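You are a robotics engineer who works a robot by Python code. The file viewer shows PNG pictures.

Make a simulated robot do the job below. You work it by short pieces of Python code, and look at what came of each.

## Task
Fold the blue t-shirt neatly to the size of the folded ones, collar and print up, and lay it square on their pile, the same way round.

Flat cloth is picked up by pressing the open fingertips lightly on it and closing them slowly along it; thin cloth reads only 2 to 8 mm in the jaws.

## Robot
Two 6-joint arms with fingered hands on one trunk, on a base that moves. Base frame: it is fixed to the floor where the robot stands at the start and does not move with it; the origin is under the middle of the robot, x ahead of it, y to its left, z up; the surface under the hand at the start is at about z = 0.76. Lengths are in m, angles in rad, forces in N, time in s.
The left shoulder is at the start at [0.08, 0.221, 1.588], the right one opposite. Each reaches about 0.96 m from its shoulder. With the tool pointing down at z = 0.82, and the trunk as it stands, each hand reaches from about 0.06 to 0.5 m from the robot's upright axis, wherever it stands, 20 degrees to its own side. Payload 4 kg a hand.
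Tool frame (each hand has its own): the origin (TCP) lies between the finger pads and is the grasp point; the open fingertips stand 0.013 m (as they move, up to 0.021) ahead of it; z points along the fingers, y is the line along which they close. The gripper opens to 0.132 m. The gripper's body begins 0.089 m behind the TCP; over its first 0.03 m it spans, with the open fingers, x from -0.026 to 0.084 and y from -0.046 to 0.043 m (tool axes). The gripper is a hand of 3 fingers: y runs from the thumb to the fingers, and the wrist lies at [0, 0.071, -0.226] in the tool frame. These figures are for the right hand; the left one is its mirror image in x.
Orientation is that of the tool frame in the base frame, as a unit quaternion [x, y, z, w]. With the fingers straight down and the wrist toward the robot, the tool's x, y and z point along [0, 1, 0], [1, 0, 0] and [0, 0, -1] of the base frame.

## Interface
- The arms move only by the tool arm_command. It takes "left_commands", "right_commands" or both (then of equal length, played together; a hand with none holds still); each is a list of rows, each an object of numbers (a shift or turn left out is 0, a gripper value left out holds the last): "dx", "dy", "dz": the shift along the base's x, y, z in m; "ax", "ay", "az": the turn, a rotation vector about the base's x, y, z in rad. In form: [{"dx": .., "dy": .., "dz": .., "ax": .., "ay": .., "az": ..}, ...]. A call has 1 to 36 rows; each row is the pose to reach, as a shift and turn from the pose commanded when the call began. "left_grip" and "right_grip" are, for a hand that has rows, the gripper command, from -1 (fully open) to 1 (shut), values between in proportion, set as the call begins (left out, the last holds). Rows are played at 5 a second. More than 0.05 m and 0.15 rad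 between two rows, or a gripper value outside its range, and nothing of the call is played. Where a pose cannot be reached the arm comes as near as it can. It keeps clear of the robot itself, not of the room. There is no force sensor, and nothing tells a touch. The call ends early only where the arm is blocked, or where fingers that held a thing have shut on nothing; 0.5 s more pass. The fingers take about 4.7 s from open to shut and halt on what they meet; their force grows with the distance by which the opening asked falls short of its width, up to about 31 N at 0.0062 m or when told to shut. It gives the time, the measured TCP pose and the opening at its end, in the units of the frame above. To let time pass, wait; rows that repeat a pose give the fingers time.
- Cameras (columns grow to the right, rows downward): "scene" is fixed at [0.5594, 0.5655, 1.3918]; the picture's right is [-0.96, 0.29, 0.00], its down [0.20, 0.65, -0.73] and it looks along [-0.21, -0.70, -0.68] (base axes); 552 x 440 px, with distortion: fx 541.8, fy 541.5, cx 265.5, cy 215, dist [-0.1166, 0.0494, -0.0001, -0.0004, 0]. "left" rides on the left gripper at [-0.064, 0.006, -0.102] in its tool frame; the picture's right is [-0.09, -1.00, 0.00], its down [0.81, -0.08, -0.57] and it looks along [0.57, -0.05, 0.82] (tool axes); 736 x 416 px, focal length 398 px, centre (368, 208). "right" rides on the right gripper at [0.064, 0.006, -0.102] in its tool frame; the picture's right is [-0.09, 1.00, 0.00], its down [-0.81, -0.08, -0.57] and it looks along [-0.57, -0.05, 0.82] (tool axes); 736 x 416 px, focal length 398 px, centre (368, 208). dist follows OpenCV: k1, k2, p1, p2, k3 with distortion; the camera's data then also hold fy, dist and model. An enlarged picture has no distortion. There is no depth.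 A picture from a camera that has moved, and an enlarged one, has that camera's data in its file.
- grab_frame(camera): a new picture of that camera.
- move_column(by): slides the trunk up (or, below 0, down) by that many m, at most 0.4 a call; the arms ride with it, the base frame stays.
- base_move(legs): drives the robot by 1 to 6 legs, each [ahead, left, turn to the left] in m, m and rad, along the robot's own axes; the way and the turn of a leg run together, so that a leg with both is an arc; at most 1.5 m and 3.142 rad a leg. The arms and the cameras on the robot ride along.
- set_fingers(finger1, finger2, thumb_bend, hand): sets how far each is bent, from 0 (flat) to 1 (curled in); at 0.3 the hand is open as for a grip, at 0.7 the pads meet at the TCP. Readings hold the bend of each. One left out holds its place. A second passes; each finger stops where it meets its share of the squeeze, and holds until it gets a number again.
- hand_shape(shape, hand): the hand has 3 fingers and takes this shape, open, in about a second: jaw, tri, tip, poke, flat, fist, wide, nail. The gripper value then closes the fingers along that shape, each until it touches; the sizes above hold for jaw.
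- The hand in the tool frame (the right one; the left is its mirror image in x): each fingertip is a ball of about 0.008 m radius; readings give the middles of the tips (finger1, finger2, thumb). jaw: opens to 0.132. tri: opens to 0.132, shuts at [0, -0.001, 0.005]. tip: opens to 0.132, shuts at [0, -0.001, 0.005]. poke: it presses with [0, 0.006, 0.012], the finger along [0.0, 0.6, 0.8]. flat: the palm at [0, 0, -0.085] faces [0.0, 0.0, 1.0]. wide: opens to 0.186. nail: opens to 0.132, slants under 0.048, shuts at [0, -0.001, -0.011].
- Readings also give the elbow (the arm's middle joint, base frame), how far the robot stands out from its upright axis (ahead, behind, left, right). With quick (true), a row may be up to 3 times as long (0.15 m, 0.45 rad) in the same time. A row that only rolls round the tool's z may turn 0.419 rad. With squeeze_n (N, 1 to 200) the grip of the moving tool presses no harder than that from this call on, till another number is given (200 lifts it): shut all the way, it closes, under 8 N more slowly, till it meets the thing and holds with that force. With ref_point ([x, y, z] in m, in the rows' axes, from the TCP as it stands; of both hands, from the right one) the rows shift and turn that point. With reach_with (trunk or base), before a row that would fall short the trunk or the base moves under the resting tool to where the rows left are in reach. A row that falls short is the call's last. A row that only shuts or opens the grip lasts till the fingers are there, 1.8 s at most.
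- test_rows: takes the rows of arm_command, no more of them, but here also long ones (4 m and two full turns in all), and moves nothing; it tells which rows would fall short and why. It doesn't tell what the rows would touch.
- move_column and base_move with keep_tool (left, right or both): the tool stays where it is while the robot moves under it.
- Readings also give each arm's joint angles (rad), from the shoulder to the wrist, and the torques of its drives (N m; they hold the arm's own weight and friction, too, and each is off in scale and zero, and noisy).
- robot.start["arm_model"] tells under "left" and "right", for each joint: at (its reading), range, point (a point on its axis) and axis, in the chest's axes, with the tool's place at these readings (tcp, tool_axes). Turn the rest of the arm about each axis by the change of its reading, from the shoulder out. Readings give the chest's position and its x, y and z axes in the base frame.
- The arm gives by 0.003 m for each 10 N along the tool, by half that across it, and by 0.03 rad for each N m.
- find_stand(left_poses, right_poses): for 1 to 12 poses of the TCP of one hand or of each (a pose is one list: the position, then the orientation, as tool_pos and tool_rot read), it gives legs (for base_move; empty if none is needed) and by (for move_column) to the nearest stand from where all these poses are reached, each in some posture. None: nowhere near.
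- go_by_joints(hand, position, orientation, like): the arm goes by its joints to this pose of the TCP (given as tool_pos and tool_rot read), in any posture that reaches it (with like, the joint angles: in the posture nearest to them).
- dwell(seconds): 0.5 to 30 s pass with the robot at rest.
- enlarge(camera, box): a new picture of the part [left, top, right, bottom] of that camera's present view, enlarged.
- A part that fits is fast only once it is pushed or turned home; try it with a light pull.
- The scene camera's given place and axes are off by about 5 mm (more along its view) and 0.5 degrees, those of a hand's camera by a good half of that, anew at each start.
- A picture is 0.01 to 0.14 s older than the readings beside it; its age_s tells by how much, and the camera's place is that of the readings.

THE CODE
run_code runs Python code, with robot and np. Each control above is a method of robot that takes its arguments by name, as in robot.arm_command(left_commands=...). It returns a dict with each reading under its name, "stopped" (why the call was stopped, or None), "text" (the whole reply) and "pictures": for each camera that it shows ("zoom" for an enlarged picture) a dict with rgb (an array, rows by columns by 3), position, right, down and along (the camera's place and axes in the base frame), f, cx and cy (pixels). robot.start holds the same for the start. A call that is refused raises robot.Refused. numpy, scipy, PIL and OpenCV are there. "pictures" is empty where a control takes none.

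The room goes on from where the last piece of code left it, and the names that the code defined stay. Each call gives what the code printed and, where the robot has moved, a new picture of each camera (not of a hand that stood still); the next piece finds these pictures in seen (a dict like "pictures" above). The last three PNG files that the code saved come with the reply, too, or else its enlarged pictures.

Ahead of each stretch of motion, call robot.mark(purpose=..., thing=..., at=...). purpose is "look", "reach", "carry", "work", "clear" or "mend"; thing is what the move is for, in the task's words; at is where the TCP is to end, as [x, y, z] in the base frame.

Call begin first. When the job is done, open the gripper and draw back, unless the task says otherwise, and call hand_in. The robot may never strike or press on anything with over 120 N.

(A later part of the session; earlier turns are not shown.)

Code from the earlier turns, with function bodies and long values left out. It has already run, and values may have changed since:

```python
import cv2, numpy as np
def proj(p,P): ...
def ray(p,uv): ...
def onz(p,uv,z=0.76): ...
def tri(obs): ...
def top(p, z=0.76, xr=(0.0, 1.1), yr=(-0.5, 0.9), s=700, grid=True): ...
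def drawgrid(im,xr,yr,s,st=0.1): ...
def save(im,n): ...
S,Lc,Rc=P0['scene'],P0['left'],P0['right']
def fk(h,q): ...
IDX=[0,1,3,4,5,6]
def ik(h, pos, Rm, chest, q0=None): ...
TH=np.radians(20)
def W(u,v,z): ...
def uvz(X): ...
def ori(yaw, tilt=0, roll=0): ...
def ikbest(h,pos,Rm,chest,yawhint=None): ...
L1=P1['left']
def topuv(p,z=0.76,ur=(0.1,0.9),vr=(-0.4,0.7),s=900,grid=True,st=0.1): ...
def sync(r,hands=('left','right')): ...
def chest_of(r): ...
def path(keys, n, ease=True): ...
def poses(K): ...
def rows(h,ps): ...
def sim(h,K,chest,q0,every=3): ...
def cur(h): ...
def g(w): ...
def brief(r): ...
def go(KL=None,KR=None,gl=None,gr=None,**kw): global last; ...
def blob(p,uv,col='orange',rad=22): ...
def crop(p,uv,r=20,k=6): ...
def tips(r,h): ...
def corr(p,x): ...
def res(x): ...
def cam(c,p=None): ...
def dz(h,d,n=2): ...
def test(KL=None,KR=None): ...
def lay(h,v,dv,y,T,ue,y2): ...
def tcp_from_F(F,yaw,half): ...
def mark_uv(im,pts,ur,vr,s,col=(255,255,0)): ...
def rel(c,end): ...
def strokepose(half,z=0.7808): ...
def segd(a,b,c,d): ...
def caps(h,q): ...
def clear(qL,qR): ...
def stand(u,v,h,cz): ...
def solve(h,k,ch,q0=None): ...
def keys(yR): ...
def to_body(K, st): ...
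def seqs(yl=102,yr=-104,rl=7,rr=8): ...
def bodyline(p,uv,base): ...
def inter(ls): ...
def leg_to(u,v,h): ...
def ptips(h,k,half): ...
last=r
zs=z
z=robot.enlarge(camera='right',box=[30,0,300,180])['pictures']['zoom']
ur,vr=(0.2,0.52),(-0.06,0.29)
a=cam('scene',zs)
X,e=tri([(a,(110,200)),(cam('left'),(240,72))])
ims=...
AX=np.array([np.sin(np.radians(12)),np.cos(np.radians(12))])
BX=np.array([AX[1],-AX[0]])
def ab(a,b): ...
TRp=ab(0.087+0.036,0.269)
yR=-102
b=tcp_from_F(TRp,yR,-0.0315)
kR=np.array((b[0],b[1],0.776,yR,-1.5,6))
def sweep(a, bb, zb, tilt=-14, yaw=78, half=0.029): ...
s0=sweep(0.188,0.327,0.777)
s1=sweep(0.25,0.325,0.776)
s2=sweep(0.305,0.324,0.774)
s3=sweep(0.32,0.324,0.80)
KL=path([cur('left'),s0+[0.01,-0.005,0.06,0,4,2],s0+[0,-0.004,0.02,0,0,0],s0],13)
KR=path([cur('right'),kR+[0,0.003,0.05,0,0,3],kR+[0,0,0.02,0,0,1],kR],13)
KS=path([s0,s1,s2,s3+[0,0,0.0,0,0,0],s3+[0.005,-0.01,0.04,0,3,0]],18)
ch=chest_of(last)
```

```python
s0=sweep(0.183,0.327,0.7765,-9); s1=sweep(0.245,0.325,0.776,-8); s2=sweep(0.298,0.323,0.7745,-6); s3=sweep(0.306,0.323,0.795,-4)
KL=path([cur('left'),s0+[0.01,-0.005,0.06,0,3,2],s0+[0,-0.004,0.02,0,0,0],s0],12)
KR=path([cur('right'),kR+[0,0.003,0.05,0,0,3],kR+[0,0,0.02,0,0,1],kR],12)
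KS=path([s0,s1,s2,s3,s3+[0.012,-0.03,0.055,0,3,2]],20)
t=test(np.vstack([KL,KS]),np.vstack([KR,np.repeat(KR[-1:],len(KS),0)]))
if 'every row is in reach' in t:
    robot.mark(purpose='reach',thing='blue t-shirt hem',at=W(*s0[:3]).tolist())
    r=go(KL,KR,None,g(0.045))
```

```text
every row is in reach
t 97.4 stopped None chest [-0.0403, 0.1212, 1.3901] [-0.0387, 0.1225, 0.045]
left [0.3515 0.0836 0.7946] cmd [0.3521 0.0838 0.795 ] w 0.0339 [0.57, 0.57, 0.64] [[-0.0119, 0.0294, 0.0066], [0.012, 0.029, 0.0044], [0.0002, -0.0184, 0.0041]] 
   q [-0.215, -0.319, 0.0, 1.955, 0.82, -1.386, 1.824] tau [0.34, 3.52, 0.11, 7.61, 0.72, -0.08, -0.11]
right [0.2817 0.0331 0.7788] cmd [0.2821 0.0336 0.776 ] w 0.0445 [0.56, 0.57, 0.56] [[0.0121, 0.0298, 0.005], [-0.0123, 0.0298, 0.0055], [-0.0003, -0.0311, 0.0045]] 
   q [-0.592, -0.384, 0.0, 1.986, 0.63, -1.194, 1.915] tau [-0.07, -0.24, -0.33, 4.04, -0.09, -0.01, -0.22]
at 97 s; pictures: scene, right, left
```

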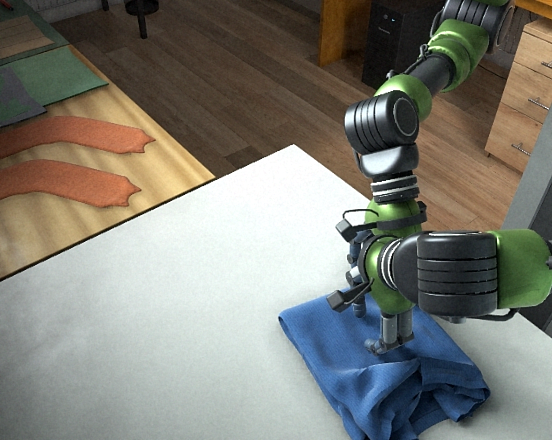

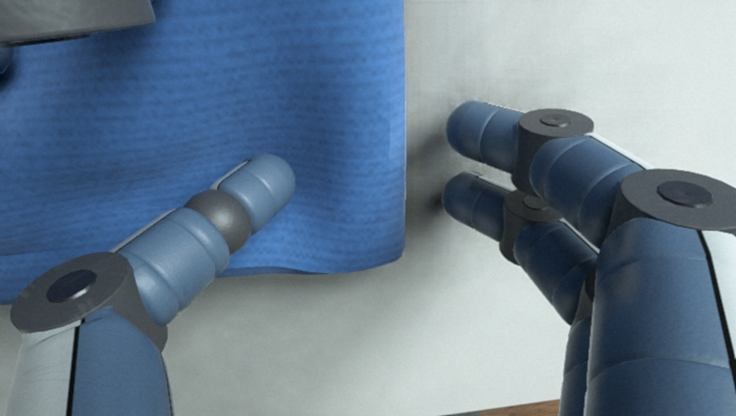

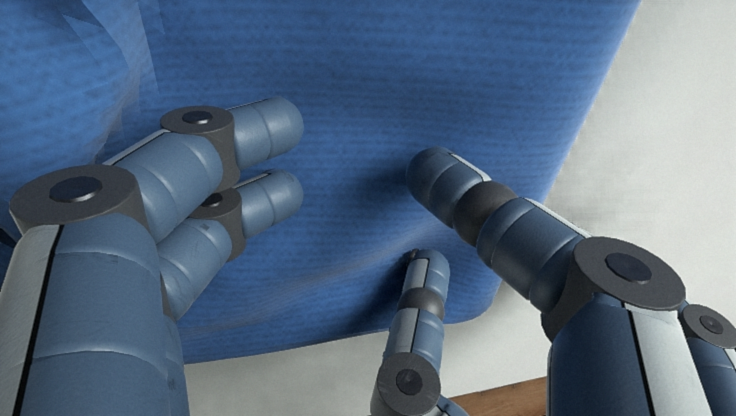

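```python
robot.mark(purpose='work',thing='blue t-shirt hem',at=W(*s2[:3]).tolist())
r=go(KS,None)
```

```text
t 101.7 stopped None chest [-0.0401, 0.1212, 1.3901] [-0.0387, 0.1225, 0.045]
left [0.3855 0.1734 0.8654] cmd [0.3856 0.1742 0.866 ] w 0.0342 [0.57, 0.57, 0.64] [[-0.0119, 0.0294, 0.0066], [0.012, 0.029, 0.0044], [0.0002, -0.0184, 0.0041]] 
   q [0.038, -0.272, 0.0, 2.161, 0.74, -1.801, 1.845] tau [-0.31, 4.4, -0.1, 7.12, 0.6, -0.01, 0.01]
right [0.2816 0.0329 0.7789] cmd [0.2821 0.0336 0.776 ] w 0.0448 [0.56, 0.57, 0.56] [[0.0121, 0.0298, 0.005], [-0.0123, 0.0298, 0.0055], [-0.0002, -0.0322, 0.0038]] 
   q [-0.592, -0.386, 0.0, 1.986, 0.63, -1.194, 1.915] tau [-0.3, 0.09, -0.59, 3.91, 0.15, 0.04, -0.17]
at 102 s; pictures: scene, left
```

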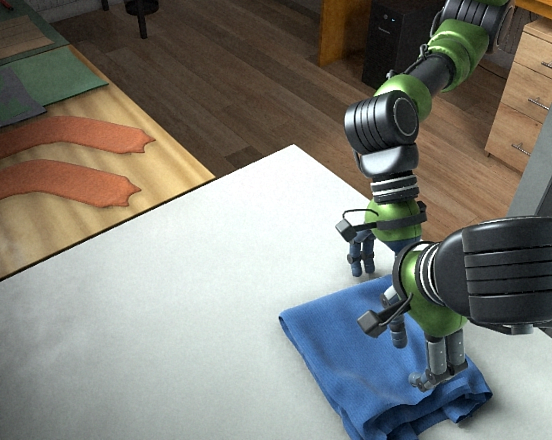

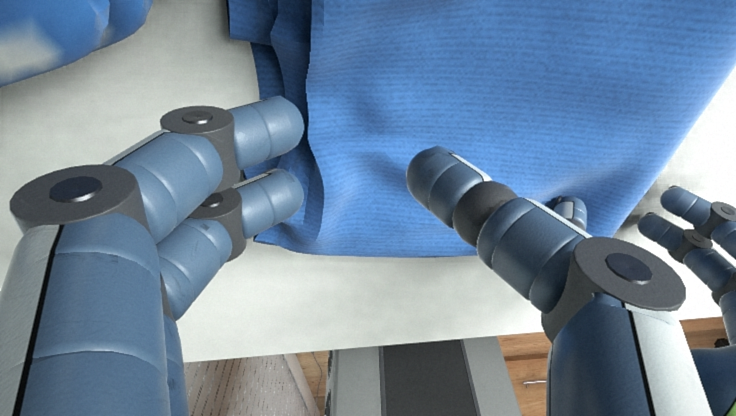

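```python
P15=dict(seen)
z=robot.enlarge(camera='scene',box=[320,320,500,440])['pictures']['zoom']; save(z['rgb'],'a.png')
# pile: top views at the height of its top, from the two earlier views
A=topuv(cam('left',L1),0.815,(0.37,0.69),(0.22,0.51),2000,st=0.05)
B=topuv(cam('right',PH) if 'PH' in globals() else cam('left',Lc),0.815,(0.37,0.69),(0.22,0.51),2000,st=0.05)
save(np.hstack([A,B]),'b.png')
import glob,json
print(sorted(glob.glob('pics/*right.png'))[:12])
```

```text
['pics/000_right.png', 'pics/001_right.png', 'pics/009_right.png', 'pics/014_right.png', 'pics/016_right.png', 'pics/018_right.png', 'pics/021_right.png', 'pics/022_right.png', 'pics/024_right.png', 'pics/026_right.png', 'pics/028_right.png', 'pics/033_right.png']
at 102 s; pictures: a.png, b.png
```

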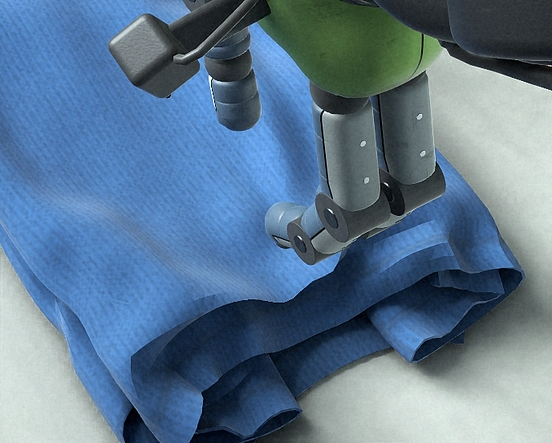

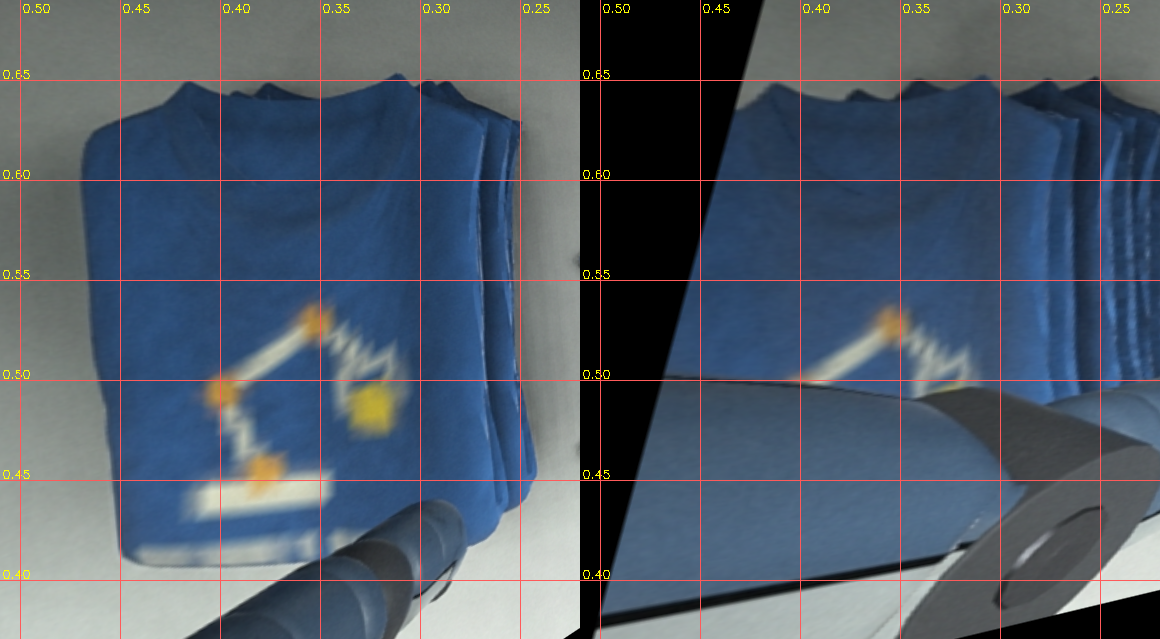

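```python
FLp=ab(0.085+0.036,0.394); yL=78
a=tcp_from_F(FLp,yL,0.0305); a2=tcp_from_F(FLp,yL,0.009); b2=tcp_from_F(TRp,yR,-0.010)
kL=np.array((a[0],a[1],0.7755,yL,6.5,6)); kR1=kR+[0,0,0,0,-1.5,0]
KL=path([cur('left'),(0.42,0.07,0.86,78,3,7),kL+[0.002,0.003,0.03,0,0,0],kL],14)
KR=path([cur('right'),kR1],14)
KL2=path([kL,(a2[0],a2[1],0.775,yL,14,6)],9,ease=False); KR2=path([kR1,(b2[0],b2[1],0.776,yR,-11,6)],9,ease=False)
t=test(np.vstack([KL,KL2]),np.vstack([KR,KR2]))
qL,eL=solve('left',KL2[-1],ch);qR,eR=solve('right',KR2[-1],ch); print(clear(qL,qR),eL,eR)
if 'every row is in reach' in t:
    robot.mark(purpose='reach',thing='folded blue t-shirt',at=W(*kL[:3]).tolist())
    r=go(KL,KR,g(0.045),None)
```

```text
every row is in reach
(np.float64(0.013813675989401121), np.float64(0.06147362116723939)) 6.854716382106774e-14 4.666406131924187e-09
t 105.1 stopped None chest [-0.0405, 0.1207, 1.3903] [-0.0387, 0.1225, 0.045]
left [0.4046 0.005  0.7784] cmd [0.4042 0.0066 0.7755] w 0.0464 [0.56, 0.56, 0.56] [[-0.012, 0.0308, 0.0052], [0.0122, 0.031, 0.0054], [-0.0004, -0.0307, 0.0041]] 
   q [-0.449, 0.047, 0.0, 1.613, 0.548, -1.436, 2.126] tau [-0.71, 6.89, -0.34, 4.56, 0.18, 0.11, -0.03]
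right [0.2816 0.0329 0.7783] cmd [0.2821 0.0336 0.776 ] w 0.0451 [0.56, 0.56, 0.56] [[0.0121, 0.0298, 0.005], [-0.0121, 0.0295, 0.0046], [-0.0002, -0.0322, 0.0038]] 
   q [-0.569, -0.393, 0.0, 1.983, 0.668, -1.189, 1.878] tau [-1.36, 0.2, -0.71, 4.4, 0.3, -0.03, -0.12]
at 105 s; pictures: scene, left
```

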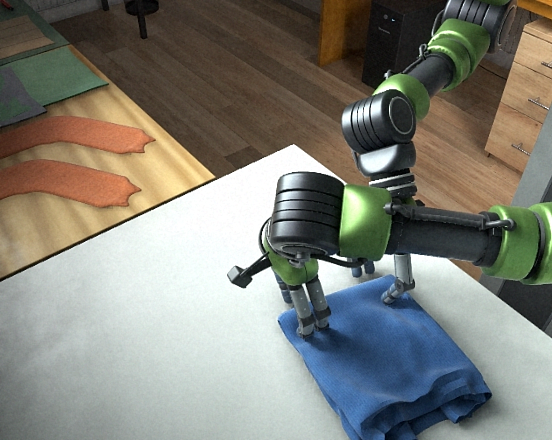

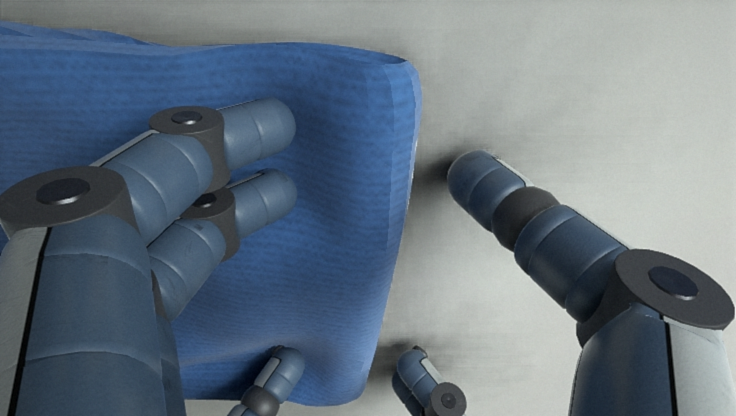

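```python
robot.mark(purpose='reach',thing='folded blue t-shirt',at=W(*KL2[-1,:3]).tolist())
r=go(np.vstack([KL2,KL2[-1:]]),np.vstack([KR2,KR2[-1:]]),1,1)
```

```text
t 108.1 stopped None chest [-0.0404, 0.1204, 1.3901] [-0.0387, 0.1225, 0.045]
left [0.4089 0.0254 0.7786] cmd [0.4087 0.0276 0.775 ] w 0.009 [0.69, 0.7, 0.67] [[-0.0121, 0.0108, 0.004], [0.0121, 0.0063, 0.0044], [-0.0002, -0.0117, 0.0032]] 
   q [-0.469, 0.058, 0.0, 1.609, 0.433, -1.503, 2.161] tau [0.04, 6.31, 0.2, 4.45, -0.04, 0.22, -0.2]
right [0.2864 0.0529 0.778 ] cmd [0.2866 0.0546 0.776 ] w 0.0013 [0.7, 0.71, 0.66] [[0.0119, 0.0059, 0.0076], [-0.0121, 0.0052, 0.0064], [0.0003, -0.0184, 0.0048]] 
   q [-0.538, -0.394, 0.0, 1.944, 0.827, -1.145, 1.773] tau [-1.31, 0.04, -0.4, 4.37, 0.76, -0.05, -0.07]
at 108 s; pictures: scene, right, left
```

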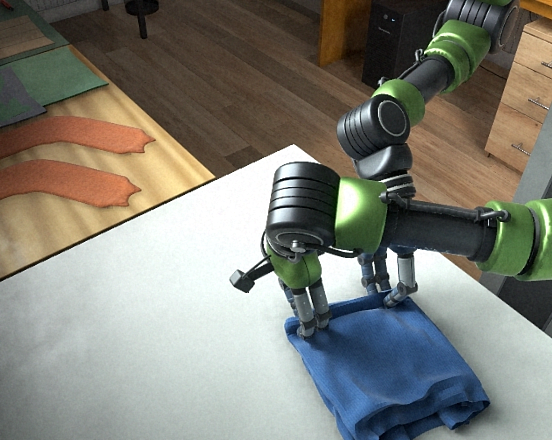

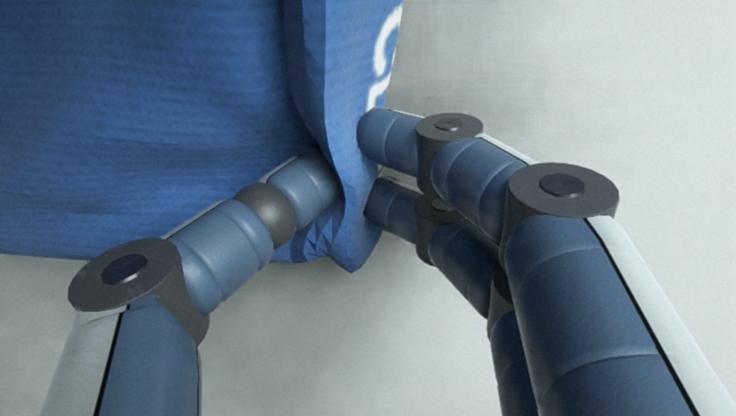

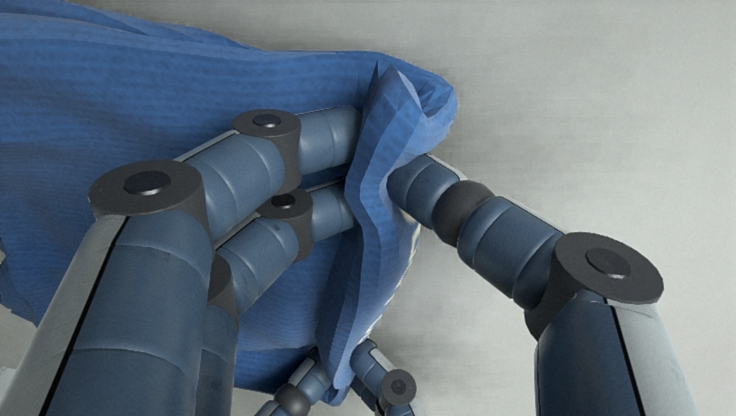

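```python
cl,cr=cur('left'),cur('right'); print(cl,cr)
SEP=np.linalg.norm(cl[:2]-cr[:2]); C0=(cl[:2]+cr[:2])/2; d=cl[:2]-cr[:2]; PH0=np.degrees(np.arctan2(d[1],d[0]))-90
print(SEP,C0,PH0)
def pair(u,v,z,ph,tl,tr,rl,rr,dyl=0,dyr=0):
    # ph: direction the print side faces; tl,tr: fingers' lean toward that side
    n=np.array([-np.sin(np.radians(ph)),np.cos(np.radians(ph))])*SEP/2
    return np.array([u+n[0],v+n[1],z,ph+180+dyl,-tl,rl]),np.array([u-n[0],v-n[1],z,ph+dyr,tr,rr])
def ppath(keys,n,**kw):
    K=np.array(keys,float); K=np.hstack([K,np.zeros((len(K),10-K.shape[1]))])
    S_=path(K.tolist(),n,**kw); P=[pair(*k) for k in S_]
    return np.array([p[0] for p in P]),np.array([p[1] for p in P])
def simpair(KL,KR,ch,qL=None,qR=None,every=4,quiet=False):
    worst=[1,1,0];
    for i,(a,b) in enumerate(zip(KL,KR)):
        qL,eL=solve('left',a,ch,qL);qR,eR=solve('right',b,ch,qR); c=clear(qL,qR)
        worst=[min(worst[0],c[0]),min(worst[1],c[1]),max(worst[2],eL,eR)]
        if not quiet and (i%every==0 or i==len(KL)-1): print(i,a[:3].round(3),qL[IDX].round(2),qR[IDX].round(2),np.round(c,3),'ERR %.3f %.3f'%(eL,eR) if max(eL,eR)>1e-3 else '')
    return qL,qR,np.round(worst,3)
layk=[(0.70,0.373,1.09,3.5,40,45,14,8),(0.67,0.371,1.06,3.5,39,43,14,8),(0.56,0.364,0.955,3.5,33,35,14,8),(0.455,0.358,0.857,3.5,26,26,14,8),(0.43,0.356,0.84,3.5,25,25,14,8)]
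KLl,KRl=ppath(layk,8,ease=False); a0,b0=pair(*layk[0]); KLl=np.vstack([a0,KLl]);KRl=np.vstack([b0,KRl])
for cz in (1.48,1.54,1.587):
  for vb in (0.128,0.2):
    for h in (5,20,35):
        print(cz,vb,h,simpair(KLl,KRl,stand(0.005,vb,h,cz),quiet=True)[2])
```

```text
[ 0.40867626  0.02763533  0.775      78.         14.          6.        ] [   0.28661573    0.05460243    0.776      -102.          -11.            6.        ]
0.12500399993600203 [0.34764599 0.04111888] -102.45835645800044
1.48 0.128 5 [0.025 0.01  0.003]
1.48 0.128 20 [0.026 0.047 0.004]
1.48 0.128 35 [0.025 0.06  0.   ]
1.48 0.2 5 [0.03  0.041 0.022]
1.48 0.2 20 [0.024 0.058 0.009]
1.48 0.2 35 [0.023 0.052 0.011]
1.54 0.128 5 [0.025 0.018 0.   ]
1.54 0.128 20 [0.025 0.05  0.   ]
1.54 0.128 35 [0.025 0.061 0.   ]
1.54 0.2 5 [0.028 0.042 0.013]
1.54 0.2 20 [0.023 0.058 0.011]
1.54 0.2 35 [0.021 0.053 0.013]
1.587 0.128 5 [0.025 0.028 0.   ]
1.587 0.128 20 [0.025 0.059 0.   ]
1.587 0.128 35 [0.025 0.062 0.   ]
1.587 0.2 5 [0.027 0.043 0.007]
1.587 0.2 20 [0.023 0.057 0.01 ]
1.587 0.2 35 [0.021 0.054 0.011]
at 108 s; pictures: none, as the robot has not moved
```

```python
k0=(C0[0],C0[1],0.7755,PH0,-14,-11,6,6,0.46,0.46)
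k1=(0.354,0.07,0.825,PH0,-9,-8,7,7,0.3,0.3); k2=(0.368,0.135,0.94,PH0,2,2,9,8,0,0)
KL,KR=ppath([k0,k1,k2],12)
qL,qR,w=simpair(KL,KR,chest_of(last),np.array(last['left_joint angles']),np.array(last['right_joint angles'])); print(w)
b=last['robot x, y, heading']; bu,bv,_=uvz([b[0],b[1],0]); h0=np.degrees(b[2]-TH); dh=30-h0
c,s_=np.cos(np.radians(dh)),np.sin(np.radians(dh)); p=np.array([[c,-s_],[s_,c]])@(np.array(k2[:2])-[bu,bv])+[bu,bv]
k3=(p[0],p[1],0.94+0.165,PH0+dh,2,2,9,8)
k4=(0.47,0.385,1.105,-25,22,26,12,8); k5=(0.685,0.372,1.095,3.5,38,44,14,8)
K4L,K4R=ppath([k3,k4,k5],20)
ch3=stand(bu,bv,30,1.555)
qL,qR,w=simpair(K4L,K4R,ch3,qL,qR); print(w)
K5L,K5R=ppath([k5]+layk[1:],20); qL,qR,w=simpair(K5L,K5R,ch3,qL,qR); print(w)
st=(bu,bv,30,1.555)
t=test(np.vstack([KL[1::3],to_body(np.vstack([K4L[1::2],K5L[1::2]]),st)]),np.vstack([KR[1::3],to_body(np.vstack([K4R[1::2],K5R[1::2]]),st)]))
if 'every row is in reach' in t:
    robot.mark(purpose='carry',thing='folded blue t-shirt',at=W(0.43,0.356,0.84).tolist())
    r=go(KL,KR)
```

```text
0 [0.409 0.03  0.779] [-0.45  0.06  1.61  0.45 -1.51  2.14] [-0.55 -0.37  1.93  0.82 -1.15  1.79] [0.014 0.062] 
4 [0.417 0.065 0.84 ] [-0.3   0.01  1.83  0.57 -1.69  2.11] [-0.73 -0.31  2.09  0.61 -1.2   2.11] [0.019 0.062] 
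8 [0.425 0.105 0.909] [-0.12  0.01  2.02  0.75 -1.9   2.13] [-0.91 -0.16  2.19  0.39 -1.41  2.4 ] [0.015 0.06 ] 
11 [0.429 0.122 0.94 ] [-0.05  0.03  2.08  0.83 -1.98  2.17] [-0.97 -0.06  2.2   0.31 -1.53  2.5 ] [0.003 0.055] 
[0.003 0.055 0.   ]
0 [0.301 0.436 1.105] [-0.05  0.03  2.08  0.84 -1.97  2.18] [-0.96 -0.07  2.2   0.32 -1.54  2.48] [0.005 0.055] 
4 [0.375 0.439 1.105] [-0.05  0.12  1.92  0.88 -1.73  2.29] [-0.75  0.01  2.14  0.39 -1.79  2.16] [0.027 0.057] 
8 [0.46  0.441 1.105] [-0.08  0.2   1.76  0.89 -1.4   2.39] [-0.56  0.11  2.03  0.34 -1.96  1.75] [0.028 0.061] 
12 [0.548 0.441 1.104] [-0.16  0.26  1.61  0.84 -1.02  2.5 ] [-0.37  0.19  1.89  0.21 -2.    1.28] [0.028 0.069] 
16 [0.64  0.437 1.098] [-0.28  0.36  1.38  0.69 -0.56  2.68] [-0.19  0.3   1.69  0.1  -1.89  0.8 ] [0.026 0.079] 
19 [0.681 0.434 1.095] [-0.34  0.42  1.24  0.53 -0.35  2.86] [-0.11  0.36  1.57  0.08 -1.8   0.61] [0.025 0.081] 
[0.005 0.054 0.   ]
0 [0.68  0.434 1.091] [-0.34  0.42  1.23  0.55 -0.34  2.84] [-0.12  0.36  1.56  0.08 -1.79  0.61] [0.025 0.08 ] 
4 [0.643 0.432 1.03 ] [-0.33  0.32  1.2   0.86 -0.24  2.51] [-0.15  0.27  1.52  0.1  -1.7   0.63] [0.026 0.075] 
8 [0.578 0.428 0.974] [-0.31  0.18  1.27  0.96 -0.26  2.39] [-0.2   0.16  1.54  0.15 -1.65  0.68] [0.028 0.069] 
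12 [0.517 0.424 0.917] [-0.28  0.08  1.27  1.15 -0.28  2.18] [-0.26  0.08  1.48  0.2  -1.58  0.72] [0.03  0.065] 
16 [0.456 0.421 0.861] [-0.24 -0.01  1.22  1.35 -0.31  1.94] [-0.34  0.02  1.39  0.27 -1.49  0.75] [0.031 0.062] 
19 [0.426 0.418 0.84 ] [-0.22 -0.05  1.21  1.45 -0.32  1.82] [-0.38 -0.01  1.37  0.29 -1.44  0.78] [0.032 0.061] 
[0.025 0.061 0.   ]
every row is in reach
t 111.7 stopped None chest [-0.0387, 0.1219, 1.3901] [-0.0387, 0.1225, 0.045]
left [0.4293 0.1215 0.9398] cmd [0.429  0.1215 0.94  ] w 0.009 [0.7, 0.71, 0.67] [[-0.0121, 0.0093, 0.0042], [0.0121, 0.0063, 0.0044], [-0.0005, -0.011, 0.0018]] 
   q [-0.058, 0.019, 0.0, 2.096, 0.836, -1.983, 2.173] tau [0.0, 9.44, 0.23, 6.26, 0.59, 0.14, 0.03]
right [0.307  0.1477 0.9391] cmd [0.307  0.1485 0.94  ] w 0.0026 [0.71, 0.71, 0.66] [[0.012, 0.0041, 0.0059], [-0.0126, 0.0034, 0.0053], [0.0003, -0.0145, 0.0028]] 
   q [-0.979, -0.079, 0.0, 2.217, 0.305, -1.524, 2.506] tau [-1.56, 6.87, -0.64, 7.16, 0.53, 0.43, -0.06]
at 112 s; pictures: scene, right, left
```

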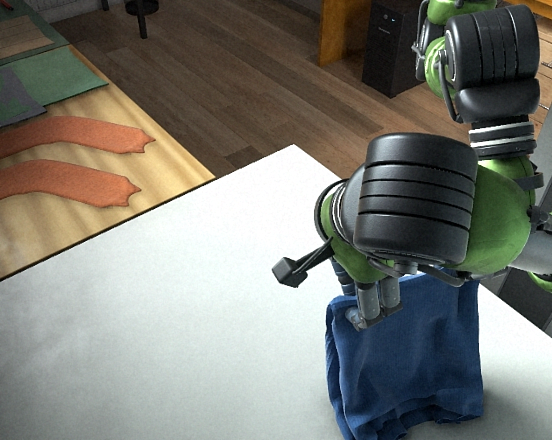

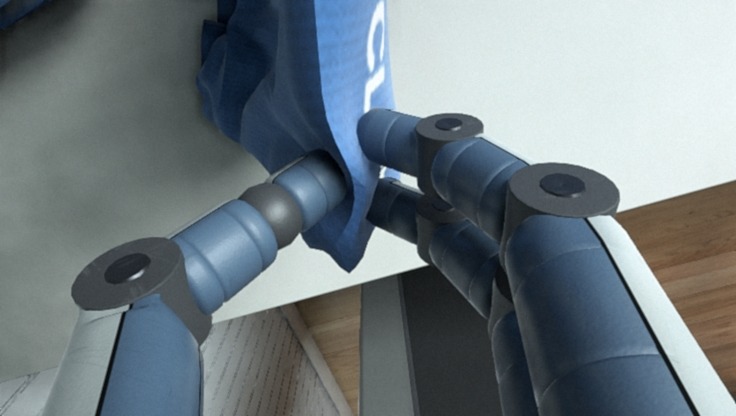

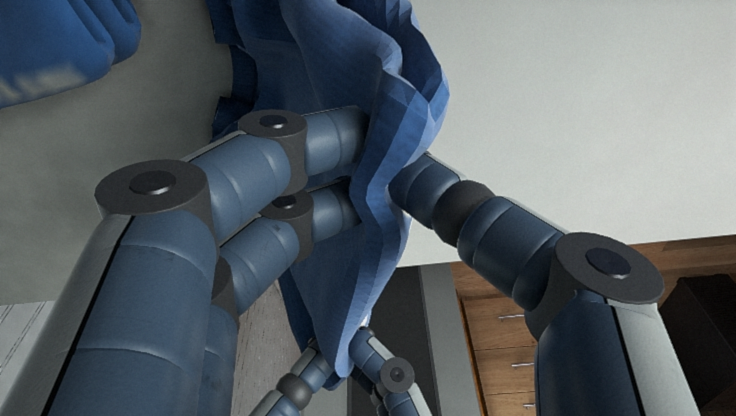

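```python
P16=dict(seen)
r=robot.move_column(by=0.165); last=r; sync(r); brief(r)
```

```text
t 114.6 stopped None chest [-0.039, 0.122, 1.5551] [-0.0387, 0.1225, 0.045]
left [0.4291 0.1212 1.1036] cmd [0.4291 0.1212 1.1036] w 0.009 [0.7, 0.71, 0.67] [[-0.0121, 0.0093, 0.0042], [0.0121, 0.0063, 0.0044], [-0.0005, -0.011, 0.0018]] 
   q [-0.058, 0.017, 0.0, 2.094, 0.834, -1.981, 2.171] tau [0.07, 9.35, -0.46, 6.76, 0.63, 0.18, 0.08]
right [0.3064 0.1477 1.1033] cmd [0.3064 0.1477 1.1033] w 0.0026 [0.71, 0.71, 0.66] [[0.012, 0.0041, 0.0059], [-0.0126, 0.0034, 0.0053], [0.0, -0.0143, 0.0027]] 
   q [-0.981, -0.08, 0.0, 2.217, 0.304, -1.522, 2.506] tau [-0.57, 7.03, 0.03, 7.45, 0.64, 0.37, -0.15]
at 115 s; pictures: scene, right, left
```

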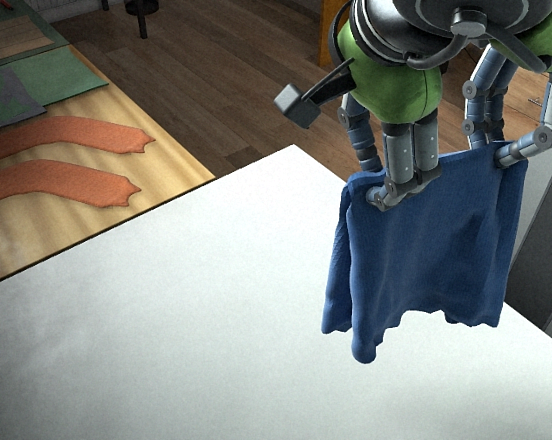

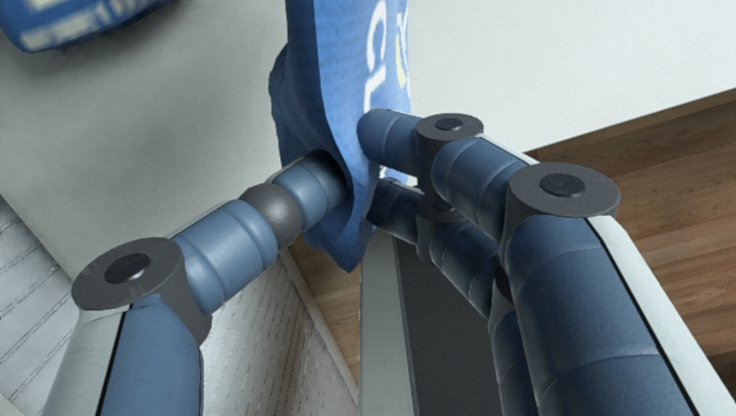

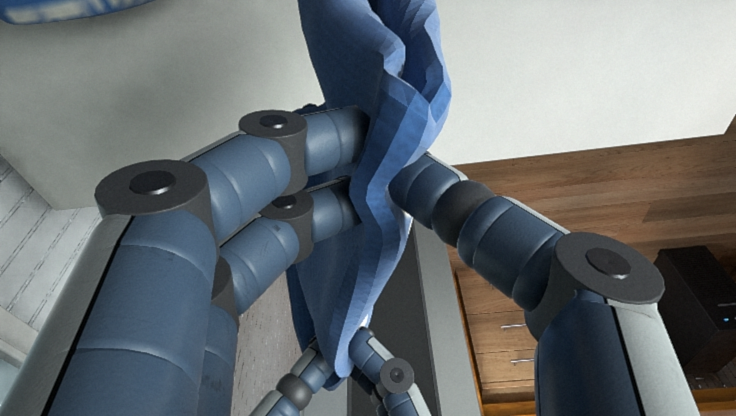

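```python
P17=dict(seen)
z=robot.enlarge(camera='scene',box=[300,125,552,385])['pictures']['zoom']; save(z['rgb'],'a.png')
Sx=cam('scene'); cl,cr=cur('left'),cur('right')
def onplane(p,uv,a):
    n=W(*AX,0); d=ray(p,uv); o=np.asarray(p['position']); X=o+d*(a-o@n)/(d@n); x=uvz(X); return np.round([x[:2]@AX,x[:2]@BX,x[2]],3)
a0=cl[:2]@AX; print('a',a0,cr[:2]@AX,'b',cl[:2]@BX,cr[:2]@BX)
for n,uv in [('collar far corner',(323,332)),('hem far corner',(364,363)),('near corner',(498,326)),('hem mid',(420,311)),('top far',(349,178)),('top near',(527,160))]:
    print(n,[onplane(Sx,uv,a0+da) for da in (-0.02,0,0.02,0.04)])
ur,vr=(0.37,0.69),(0.22,0.51)
save(np.hstack([topuv(cam('right'),0.81,ur,vr,1600,st=0.05),topuv(cam('left'),0.81,ur,vr,1600,st=0.05),topuv(cam('left',P16['left']),0.81,ur,vr,1600,st=0.05)]),'b.png')
```

```text
a 0.20781005759357574 0.20818960737752704 b 0.3945614146909892 0.26899220691312076
collar far corner [array([0.188, 0.42 , 0.873]), array([0.208, 0.434, 0.908]), array([0.228, 0.448, 0.943]), array([0.248, 0.462, 0.978])]
hem far corner [array([0.188, 0.346, 0.753]), array([0.208, 0.365, 0.796]), array([0.228, 0.384, 0.84 ]), array([0.248, 0.404, 0.883])]
near corner [array([0.188, 0.074, 0.671]), array([0.208, 0.112, 0.72 ]), array([0.228, 0.149, 0.769]), array([0.248, 0.187, 0.818])]
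hem mid [array([0.188, 0.271, 0.827]), array([0.208, 0.296, 0.865]), array([0.228, 0.32 , 0.904]), array([0.248, 0.344, 0.942])]
top far [array([0.188, 0.414, 1.099]), array([0.208, 0.428, 1.119]), array([0.228, 0.443, 1.139]), array([0.248, 0.458, 1.159])]
top near [array([0.188, 0.179, 1.044]), array([0.208, 0.21 , 1.068]), array([0.228, 0.24 , 1.092]), array([0.248, 0.271, 1.115])]
at 115 s; pictures: a.png, b.png
```

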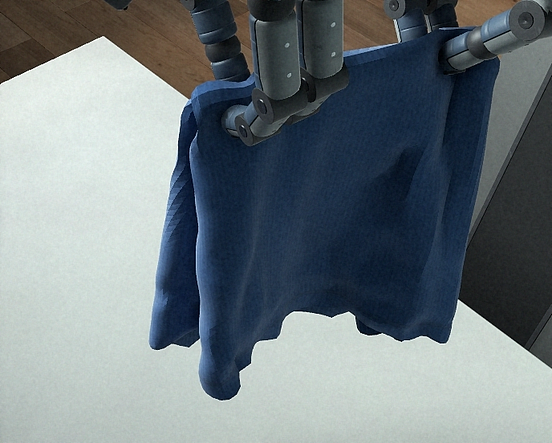

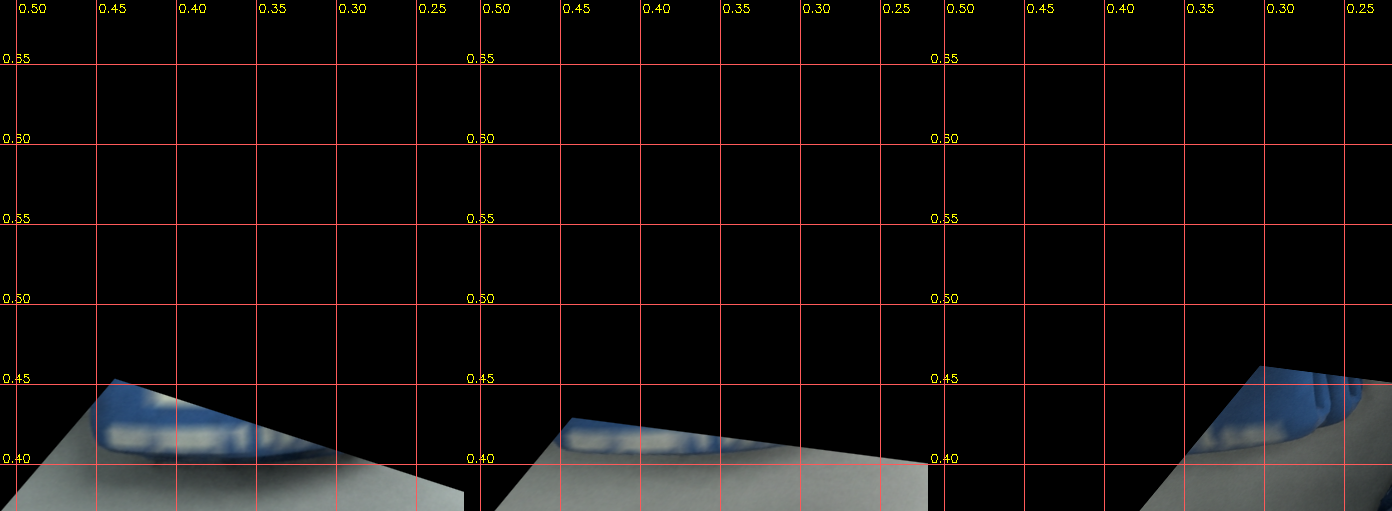

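```python
robot.mark(purpose='carry',thing='folded blue t-shirt',at=W(0.42,0.358,0.84).tolist())
b=last['robot x, y, heading']
r=robot.base_move(legs=[[0,0,float(TH+np.radians(30)-b[2])]]); last=r; sync(r); brief(r)
cl,cr=cur('left'),cur('right'); print(cl,cr)
```

```text
t 117.8 stopped None chest [-0.0405, 0.1238, 1.555] [-0.0411, 0.1225, 0.879]
left [0.2972 0.4371 1.1044] cmd [0.2972 0.4371 1.1044] w 0.009 [0.7, 0.71, 0.67] [[-0.0108, 0.0078, 0.0032], [0.0121, 0.0063, 0.0044], [-0.0005, -0.011, 0.0018]] 
   q [-0.058, 0.019, 0.0, 2.096, 0.836, -1.983, 2.173] tau [-0.42, 9.86, 0.15, 6.69, 0.51, 0.23, 0.01]
right [0.1943 0.3648 1.1042] cmd [0.1943 0.3648 1.1042] w 0.0022 [0.71, 0.71, 0.66] [[0.0115, 0.004, 0.0058], [-0.0126, 0.0034, 0.0053], [0.0, -0.0143, 0.0027]] 
   q [-0.981, -0.079, 0.0, 2.218, 0.304, -1.525, 2.508] tau [-0.92, 6.87, -0.08, 7.19, 0.65, 0.53, -0.13]
[  0.29722322   0.43710428   1.1044     124.65835143  -2.08722786   9.21006093] [  0.19430308   0.36484743   1.1042     -55.45304256   1.94603149   7.77481941]
at 118 s; pictures: scene, right, left
```

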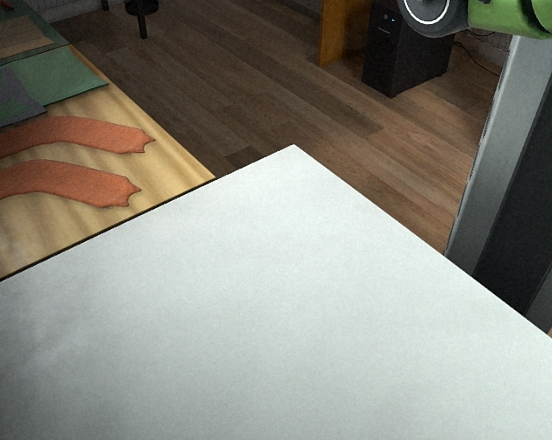

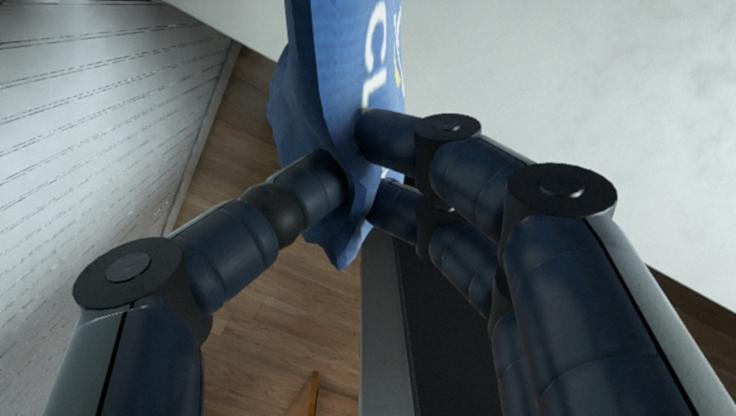

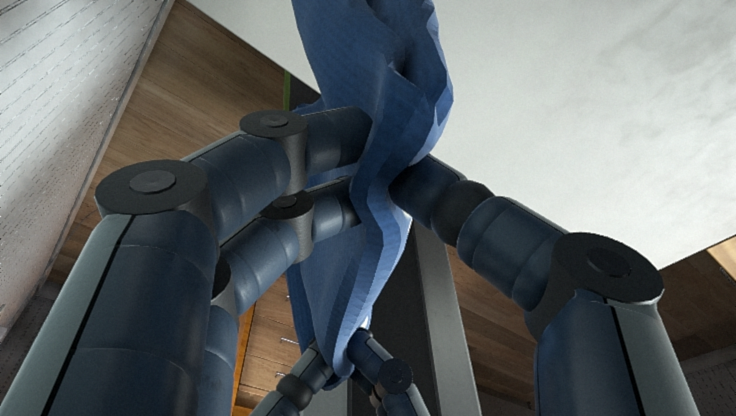

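```python
c0=(cl[:2]+cr[:2])/2; d=cl[:2]-cr[:2]; ph=np.degrees(np.arctan2(d[1],d[0]))-90
vv=lambda u:0.358+0.044*(u-0.41)
k3=(c0[0],c0[1],1.1043,ph,2,2,9.2,7.8,cl[3]-180-ph,cr[3]-ph)
k4=(0.47,0.385,1.108,-25,23,28,12,8,0,0); k5=(0.70,vv(0.70),1.092,2.5,38,44,13,8,0,0)
K4L,K4R=ppath([k3,k4,k5],22)
layk=[k5[:8],(0.695,vv(.695),1.065,2.5,38,43,13,8),(0.665,vv(.665),1.028,2.5,37,41,13,8),(0.60,vv(.6),0.992,2.5,34,37,13,8),(0.52,vv(.52),0.927,2.5,31,32,13,8),(0.445,vv(.445),0.86,2.5,28,28,13,8)]
K5L,K5R=ppath(layk,24)
qL,qR,w=simpair(np.vstack([K4L,K5L]),np.vstack([K4R,K5R]),chest_of(last),np.array(last['left_joint angles']),np.array(last['right_joint angles']),every=5); print(w)
t=test(np.vstack([K4L[1::2],K5L]),np.vstack([K4R[1::2],K5R]))
if 'every row is in reach' in t:
    r=go(K4L,K4R)
```

```text
0 [0.301 0.437 1.105] [-0.06  0.03  2.07  0.84 -1.97  2.18] [-0.96 -0.07  2.21  0.32 -1.54  2.49] [0.006 0.056] 
5 [0.385 0.441 1.107] [-0.05  0.14  1.9   0.9  -1.68  2.31] [-0.73  0.03  2.13  0.36 -1.84  2.11] [0.027 0.057] 
10 [0.484 0.442 1.108] [-0.11  0.21  1.73  0.89 -1.29  2.42] [-0.52  0.13  2.01  0.26 -2.    1.62] [0.027 0.063] 
15 [0.589 0.439 1.103] [-0.22  0.31  1.51  0.81 -0.83  2.54] [-0.29  0.23  1.82  0.14 -1.96  1.09] [0.026 0.073] 
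20 [0.693 0.434 1.093] [-0.35  0.47  1.16  0.62 -0.34  2.74] [-0.1   0.38  1.54  0.08 -1.79  0.62] [0.024 0.083] 
25 [0.684 0.433 1.05 ] [-0.35  0.46  1.06  0.85 -0.24  2.5 ] [-0.1   0.35  1.46  0.1  -1.7   0.6 ] [0.024 0.082] 
30 [0.617 0.43  1.003] [-0.33  0.28  1.21  0.85 -0.28  2.49] [-0.16  0.22  1.52  0.13 -1.69  0.66] [0.026 0.074] 
35 [0.55  0.427 0.955] [-0.3   0.13  1.3   0.96 -0.3   2.36] [-0.23  0.11  1.55  0.17 -1.65  0.72] [0.027 0.067] 
40 [0.488 0.424 0.901] [-0.27  0.02  1.29  1.24 -0.3   2.06] [-0.3   0.02  1.5   0.22 -1.55  0.77] [0.028 0.063] 
45 [0.442 0.422 0.86 ] [-0.24 -0.04  1.25  1.48 -0.31  1.78] [-0.38 -0.02  1.43  0.25 -1.45  0.81] [0.029 0.061] 
[0.006 0.054 0.   ]
every row is in reach
t 124.6 stopped None chest [-0.0373, 0.1247, 1.555] [-0.0411, 0.1225, 0.877]
left [0.6969 0.432  1.0919] cmd [0.6973 0.4332 1.092 ] w 0.009 [0.71, 0.71, 0.67] [[-0.0108, 0.0078, 0.0032], [0.0121, 0.0063, 0.0044], [-0.0005, -0.011, 0.0018]] 
   q [-0.353, 0.457, 0.0, 1.192, 0.565, -0.328, 2.796] tau [0.55, 18.2, -0.19, 8.25, 0.21, 0.67, -0.02]
right [0.7027 0.3085 1.0915] cmd [0.7027 0.3083 1.092 ] w 0.0016 [0.71, 0.71, 0.66] [[0.0121, 0.0044, 0.0047], [-0.0126, 0.0034, 0.0053], [-0.0003, -0.0129, 0.0034]] 
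   q [-0.098, 0.377, 0.0, 1.546, 0.084, -1.787, 0.609] tau [-0.92, 15.5, -0.41, 7.06, 0.08, 0.35, -0.04]
at 125 s; pictures: scene, right, left
```

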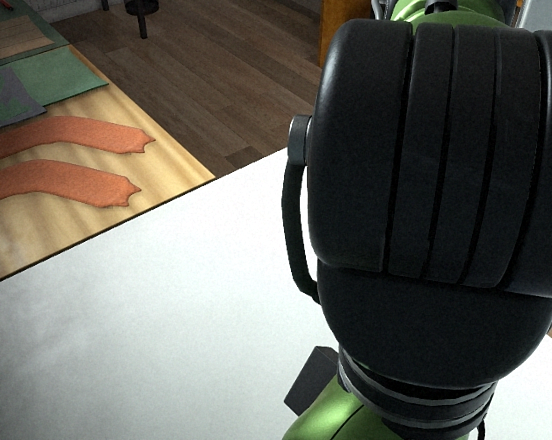

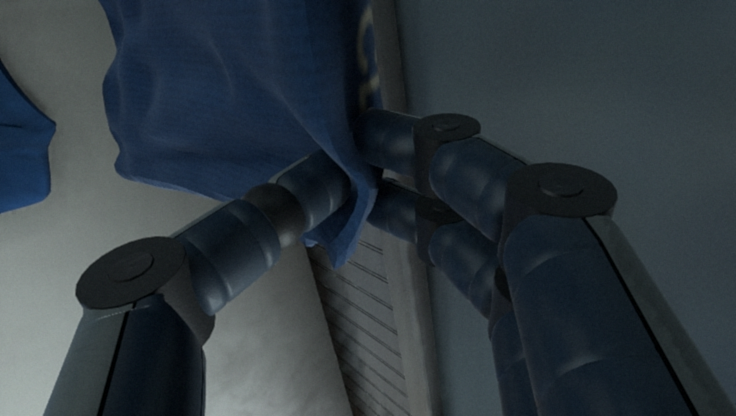

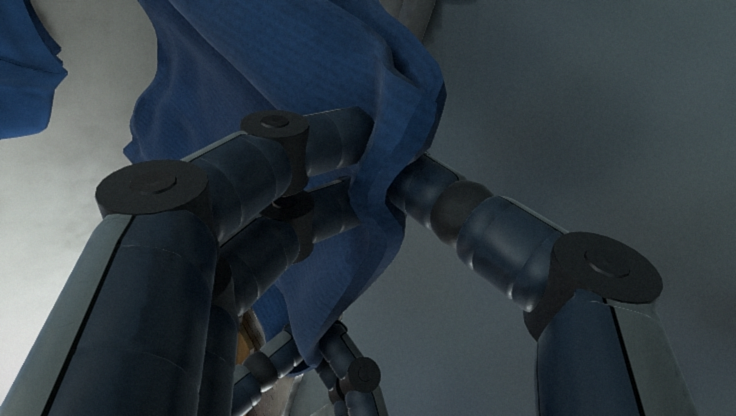

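```python
P18=dict(seen)
for c,pts in (('right',[(103,90),(117,170),(113,5)]),('left',[(130,130),(157,70),(124,152),(140,2)])):
    for uv in pts: print(c,uv,[uvz(onz(cam(c),uv,z_)).round(3) for z_ in (0.87,0.90)])
for c,uv in (('right',(56,125)),('right',(50,190)),('left',(68,73)),('left',(46,130))): print('pile',c,uvz(onz(cam(c),uv,0.811)).round(3))
def bright(im,gm=0.6): return (255*(im/255.)**gm).astype(np.uint8)
save(np.vstack([bright(seen['right']['rgb']),bright(seen['left']['rgb'])]),'a.png')
```

```text
right (103, 90) [array([0.681, 0.333, 0.87 ]), array([0.677, 0.336, 0.9  ])]
right (117, 170) [array([0.669, 0.284, 0.87 ]), array([0.666, 0.291, 0.9  ])]
right (113, 5) [array([0.706, 0.379, 0.87 ]), array([0.699, 0.376, 0.9  ])]
left (130, 130) [array([0.677, 0.297, 0.87 ]), array([0.671, 0.319, 0.9  ])]
left (157, 70) [array([0.7  , 0.344, 0.87 ]), array([0.692, 0.361, 0.9  ])]
left (124, 152) [array([0.67 , 0.277, 0.87 ]), array([0.665, 0.302, 0.9  ])]
left (140, 2) [array([0.694, 0.39 , 0.87 ]), array([0.687, 0.402, 0.9  ])]
pile right [0.653 0.314 0.811]
pile right [0.63  0.272 0.811]
pile left [0.653 0.312 0.811]
pile left [0.628 0.265 0.811]
at 125 s; pictures: a.png
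```

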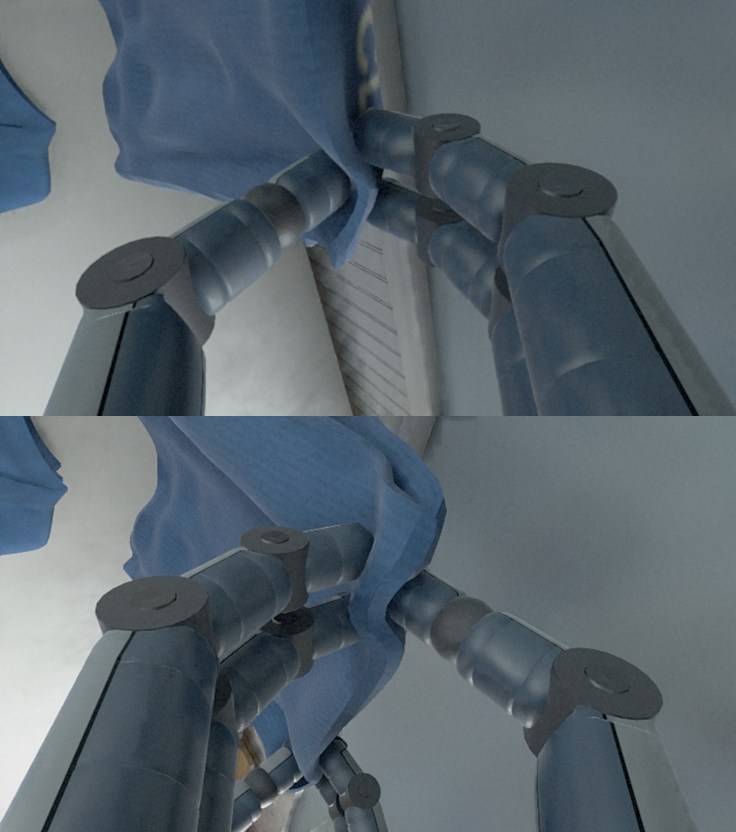

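```python
t=test(K5L,K5R)
if 'every row is in reach' in t:
    r=go(K5L,K5R)
```

```text
every row is in reach
t 132.5 stopped None chest [-0.0391, 0.1234, 1.555] [-0.0411, 0.1225, 0.877]
left [0.442  0.4206 0.8603] cmd [0.4423 0.422  0.86  ] w 0.009 [0.71, 0.71, 0.67] [[-0.0108, 0.0078, 0.0032], [0.0121, 0.0063, 0.0044], [-0.0005, -0.011, 0.0018]] 
   q [-0.243, -0.063, 0.0, 1.276, 1.456, -0.305, 1.806] tau [-0.12, 7.88, -0.04, 6.77, 0.44, 0.03, -0.03]
right [0.4479 0.297  0.8599] cmd [0.4477 0.2971 0.86  ] w 0.0016 [0.71, 0.71, 0.66] [[0.0121, 0.0044, 0.0047], [-0.0126, 0.0034, 0.0053], [-0.0003, -0.0129, 0.0034]] 
   q [-0.386, -0.026, 0.0, 1.447, 0.251, -1.456, 0.819] tau [-0.49, 8.03, -0.3, 6.08, 0.42, 0.04, -0.25]
at 132 s; pictures: scene, right, left
```

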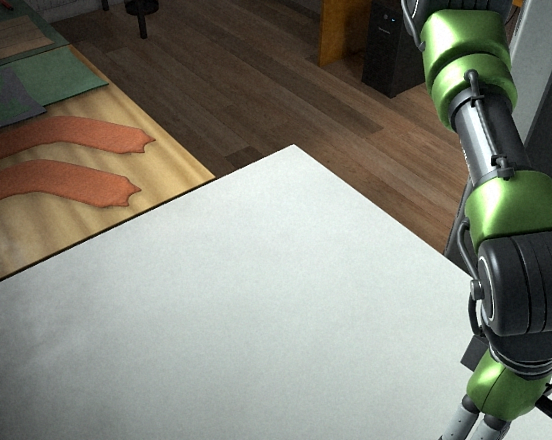

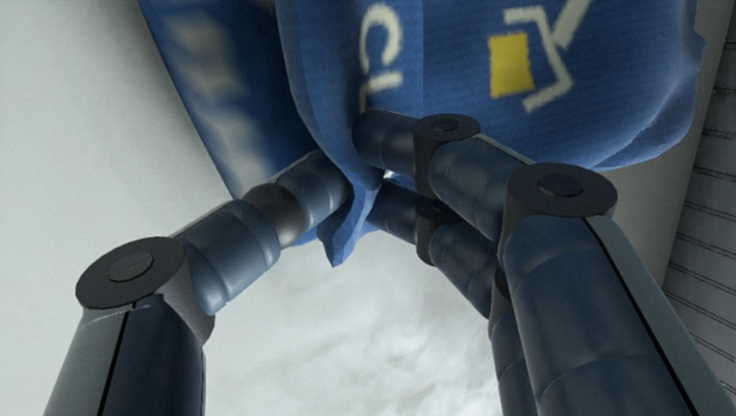

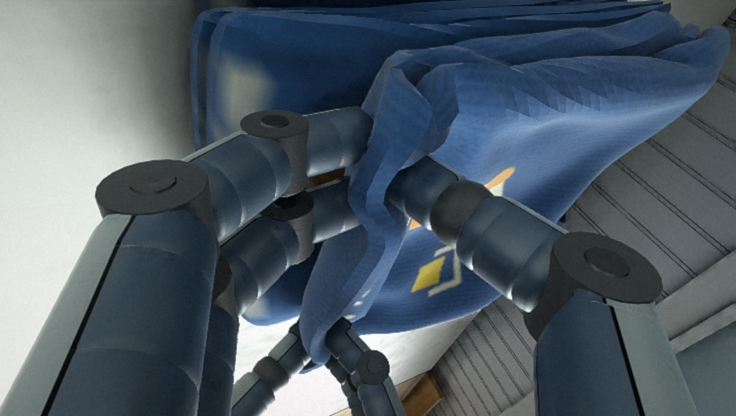

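```python
P19=dict(seen)
Lx,Rx=cam('left'),cam('right')
X,e=tri([(Rx,(510,66)),(Lx,(428,275))]); print('yellow',uvz(X).round(4),e)
for uv in [(703,42),(686,135),(655,158),(600,170)]: print('R',uv,[uvz(onz(Rx,uv,z_)).round(3) for z_ in (0.825,0.835,0.845)])
for uv in [(728,30),(668,14),(560,60),(460,65),(200,15),(620,12)]: print('L',uv,[uvz(onz(Lx,uv,z_)).round(3) for z_ in (0.81,0.825,0.835,0.845)])
z=robot.enlarge(camera='left',box=[400,0,736,190])['pictures']['zoom']; save(bright(z['rgb'],0.7),'a.png')
z=robot.enlarge(camera='right',box=[440,0,736,200])['pictures']['zoom']; save(bright(z['rgb'],0.7),'b.png')
ur,vr=(0.36,0.72),(0.2,0.52)
save(bright(np.hstack([topuv(Lx,0.835,ur,vr,1700,st=0.05),topuv(Rx,0.835,ur,vr,1700,st=0.05)]),0.7),'c.png')
```

```text
yellow [0.5132 0.3189 0.8475] [array([ 1.4, -0.4]), array([-0.8, -0.2])]
R (703, 42) [array([0.679, 0.304, 0.825]), array([0.658, 0.307, 0.835]), array([0.638, 0.31 , 0.845])]
R (686, 135) [array([0.685, 0.248, 0.825]), array([0.664, 0.255, 0.835]), array([0.643, 0.262, 0.845])]
R (655, 158) [array([0.657, 0.24 , 0.825]), array([0.638, 0.248, 0.835]), array([0.619, 0.256, 0.845])]
R (600, 170) [array([0.605, 0.247, 0.825]), array([0.59 , 0.254, 0.835]), array([0.575, 0.261, 0.845])]
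L (728, 30) [array([0.725, 0.449, 0.81 ]), array([0.683, 0.454, 0.825]), array([0.655, 0.458, 0.835]), array([0.627, 0.462, 0.845])]
L (668, 14) [array([0.642, 0.455, 0.81 ]), array([0.61 , 0.46 , 0.825]), array([0.589, 0.463, 0.835]), array([0.568, 0.466, 0.845])]
L (560, 60) [array([0.575, 0.429, 0.81 ]), array([0.552, 0.437, 0.825]), array([0.536, 0.442, 0.835]), array([0.52 , 0.448, 0.845])]
L (460, 65) [array([0.51 , 0.427, 0.81 ]), array([0.495, 0.435, 0.825]), array([0.484, 0.441, 0.835]), array([0.474, 0.446, 0.845])]
L (200, 15) [array([0.406, 0.443, 0.81 ]), array([0.403, 0.449, 0.825]), array([0.402, 0.454, 0.835]), array([0.4  , 0.458, 0.845])]
L (620, 12) [array([0.599, 0.454, 0.81 ]), array([0.572, 0.459, 0.825]), array([0.555, 0.462, 0.835]), array([0.537, 0.466, 0.845])]
at 132 s; pictures: a.png, b.png, c.png
```

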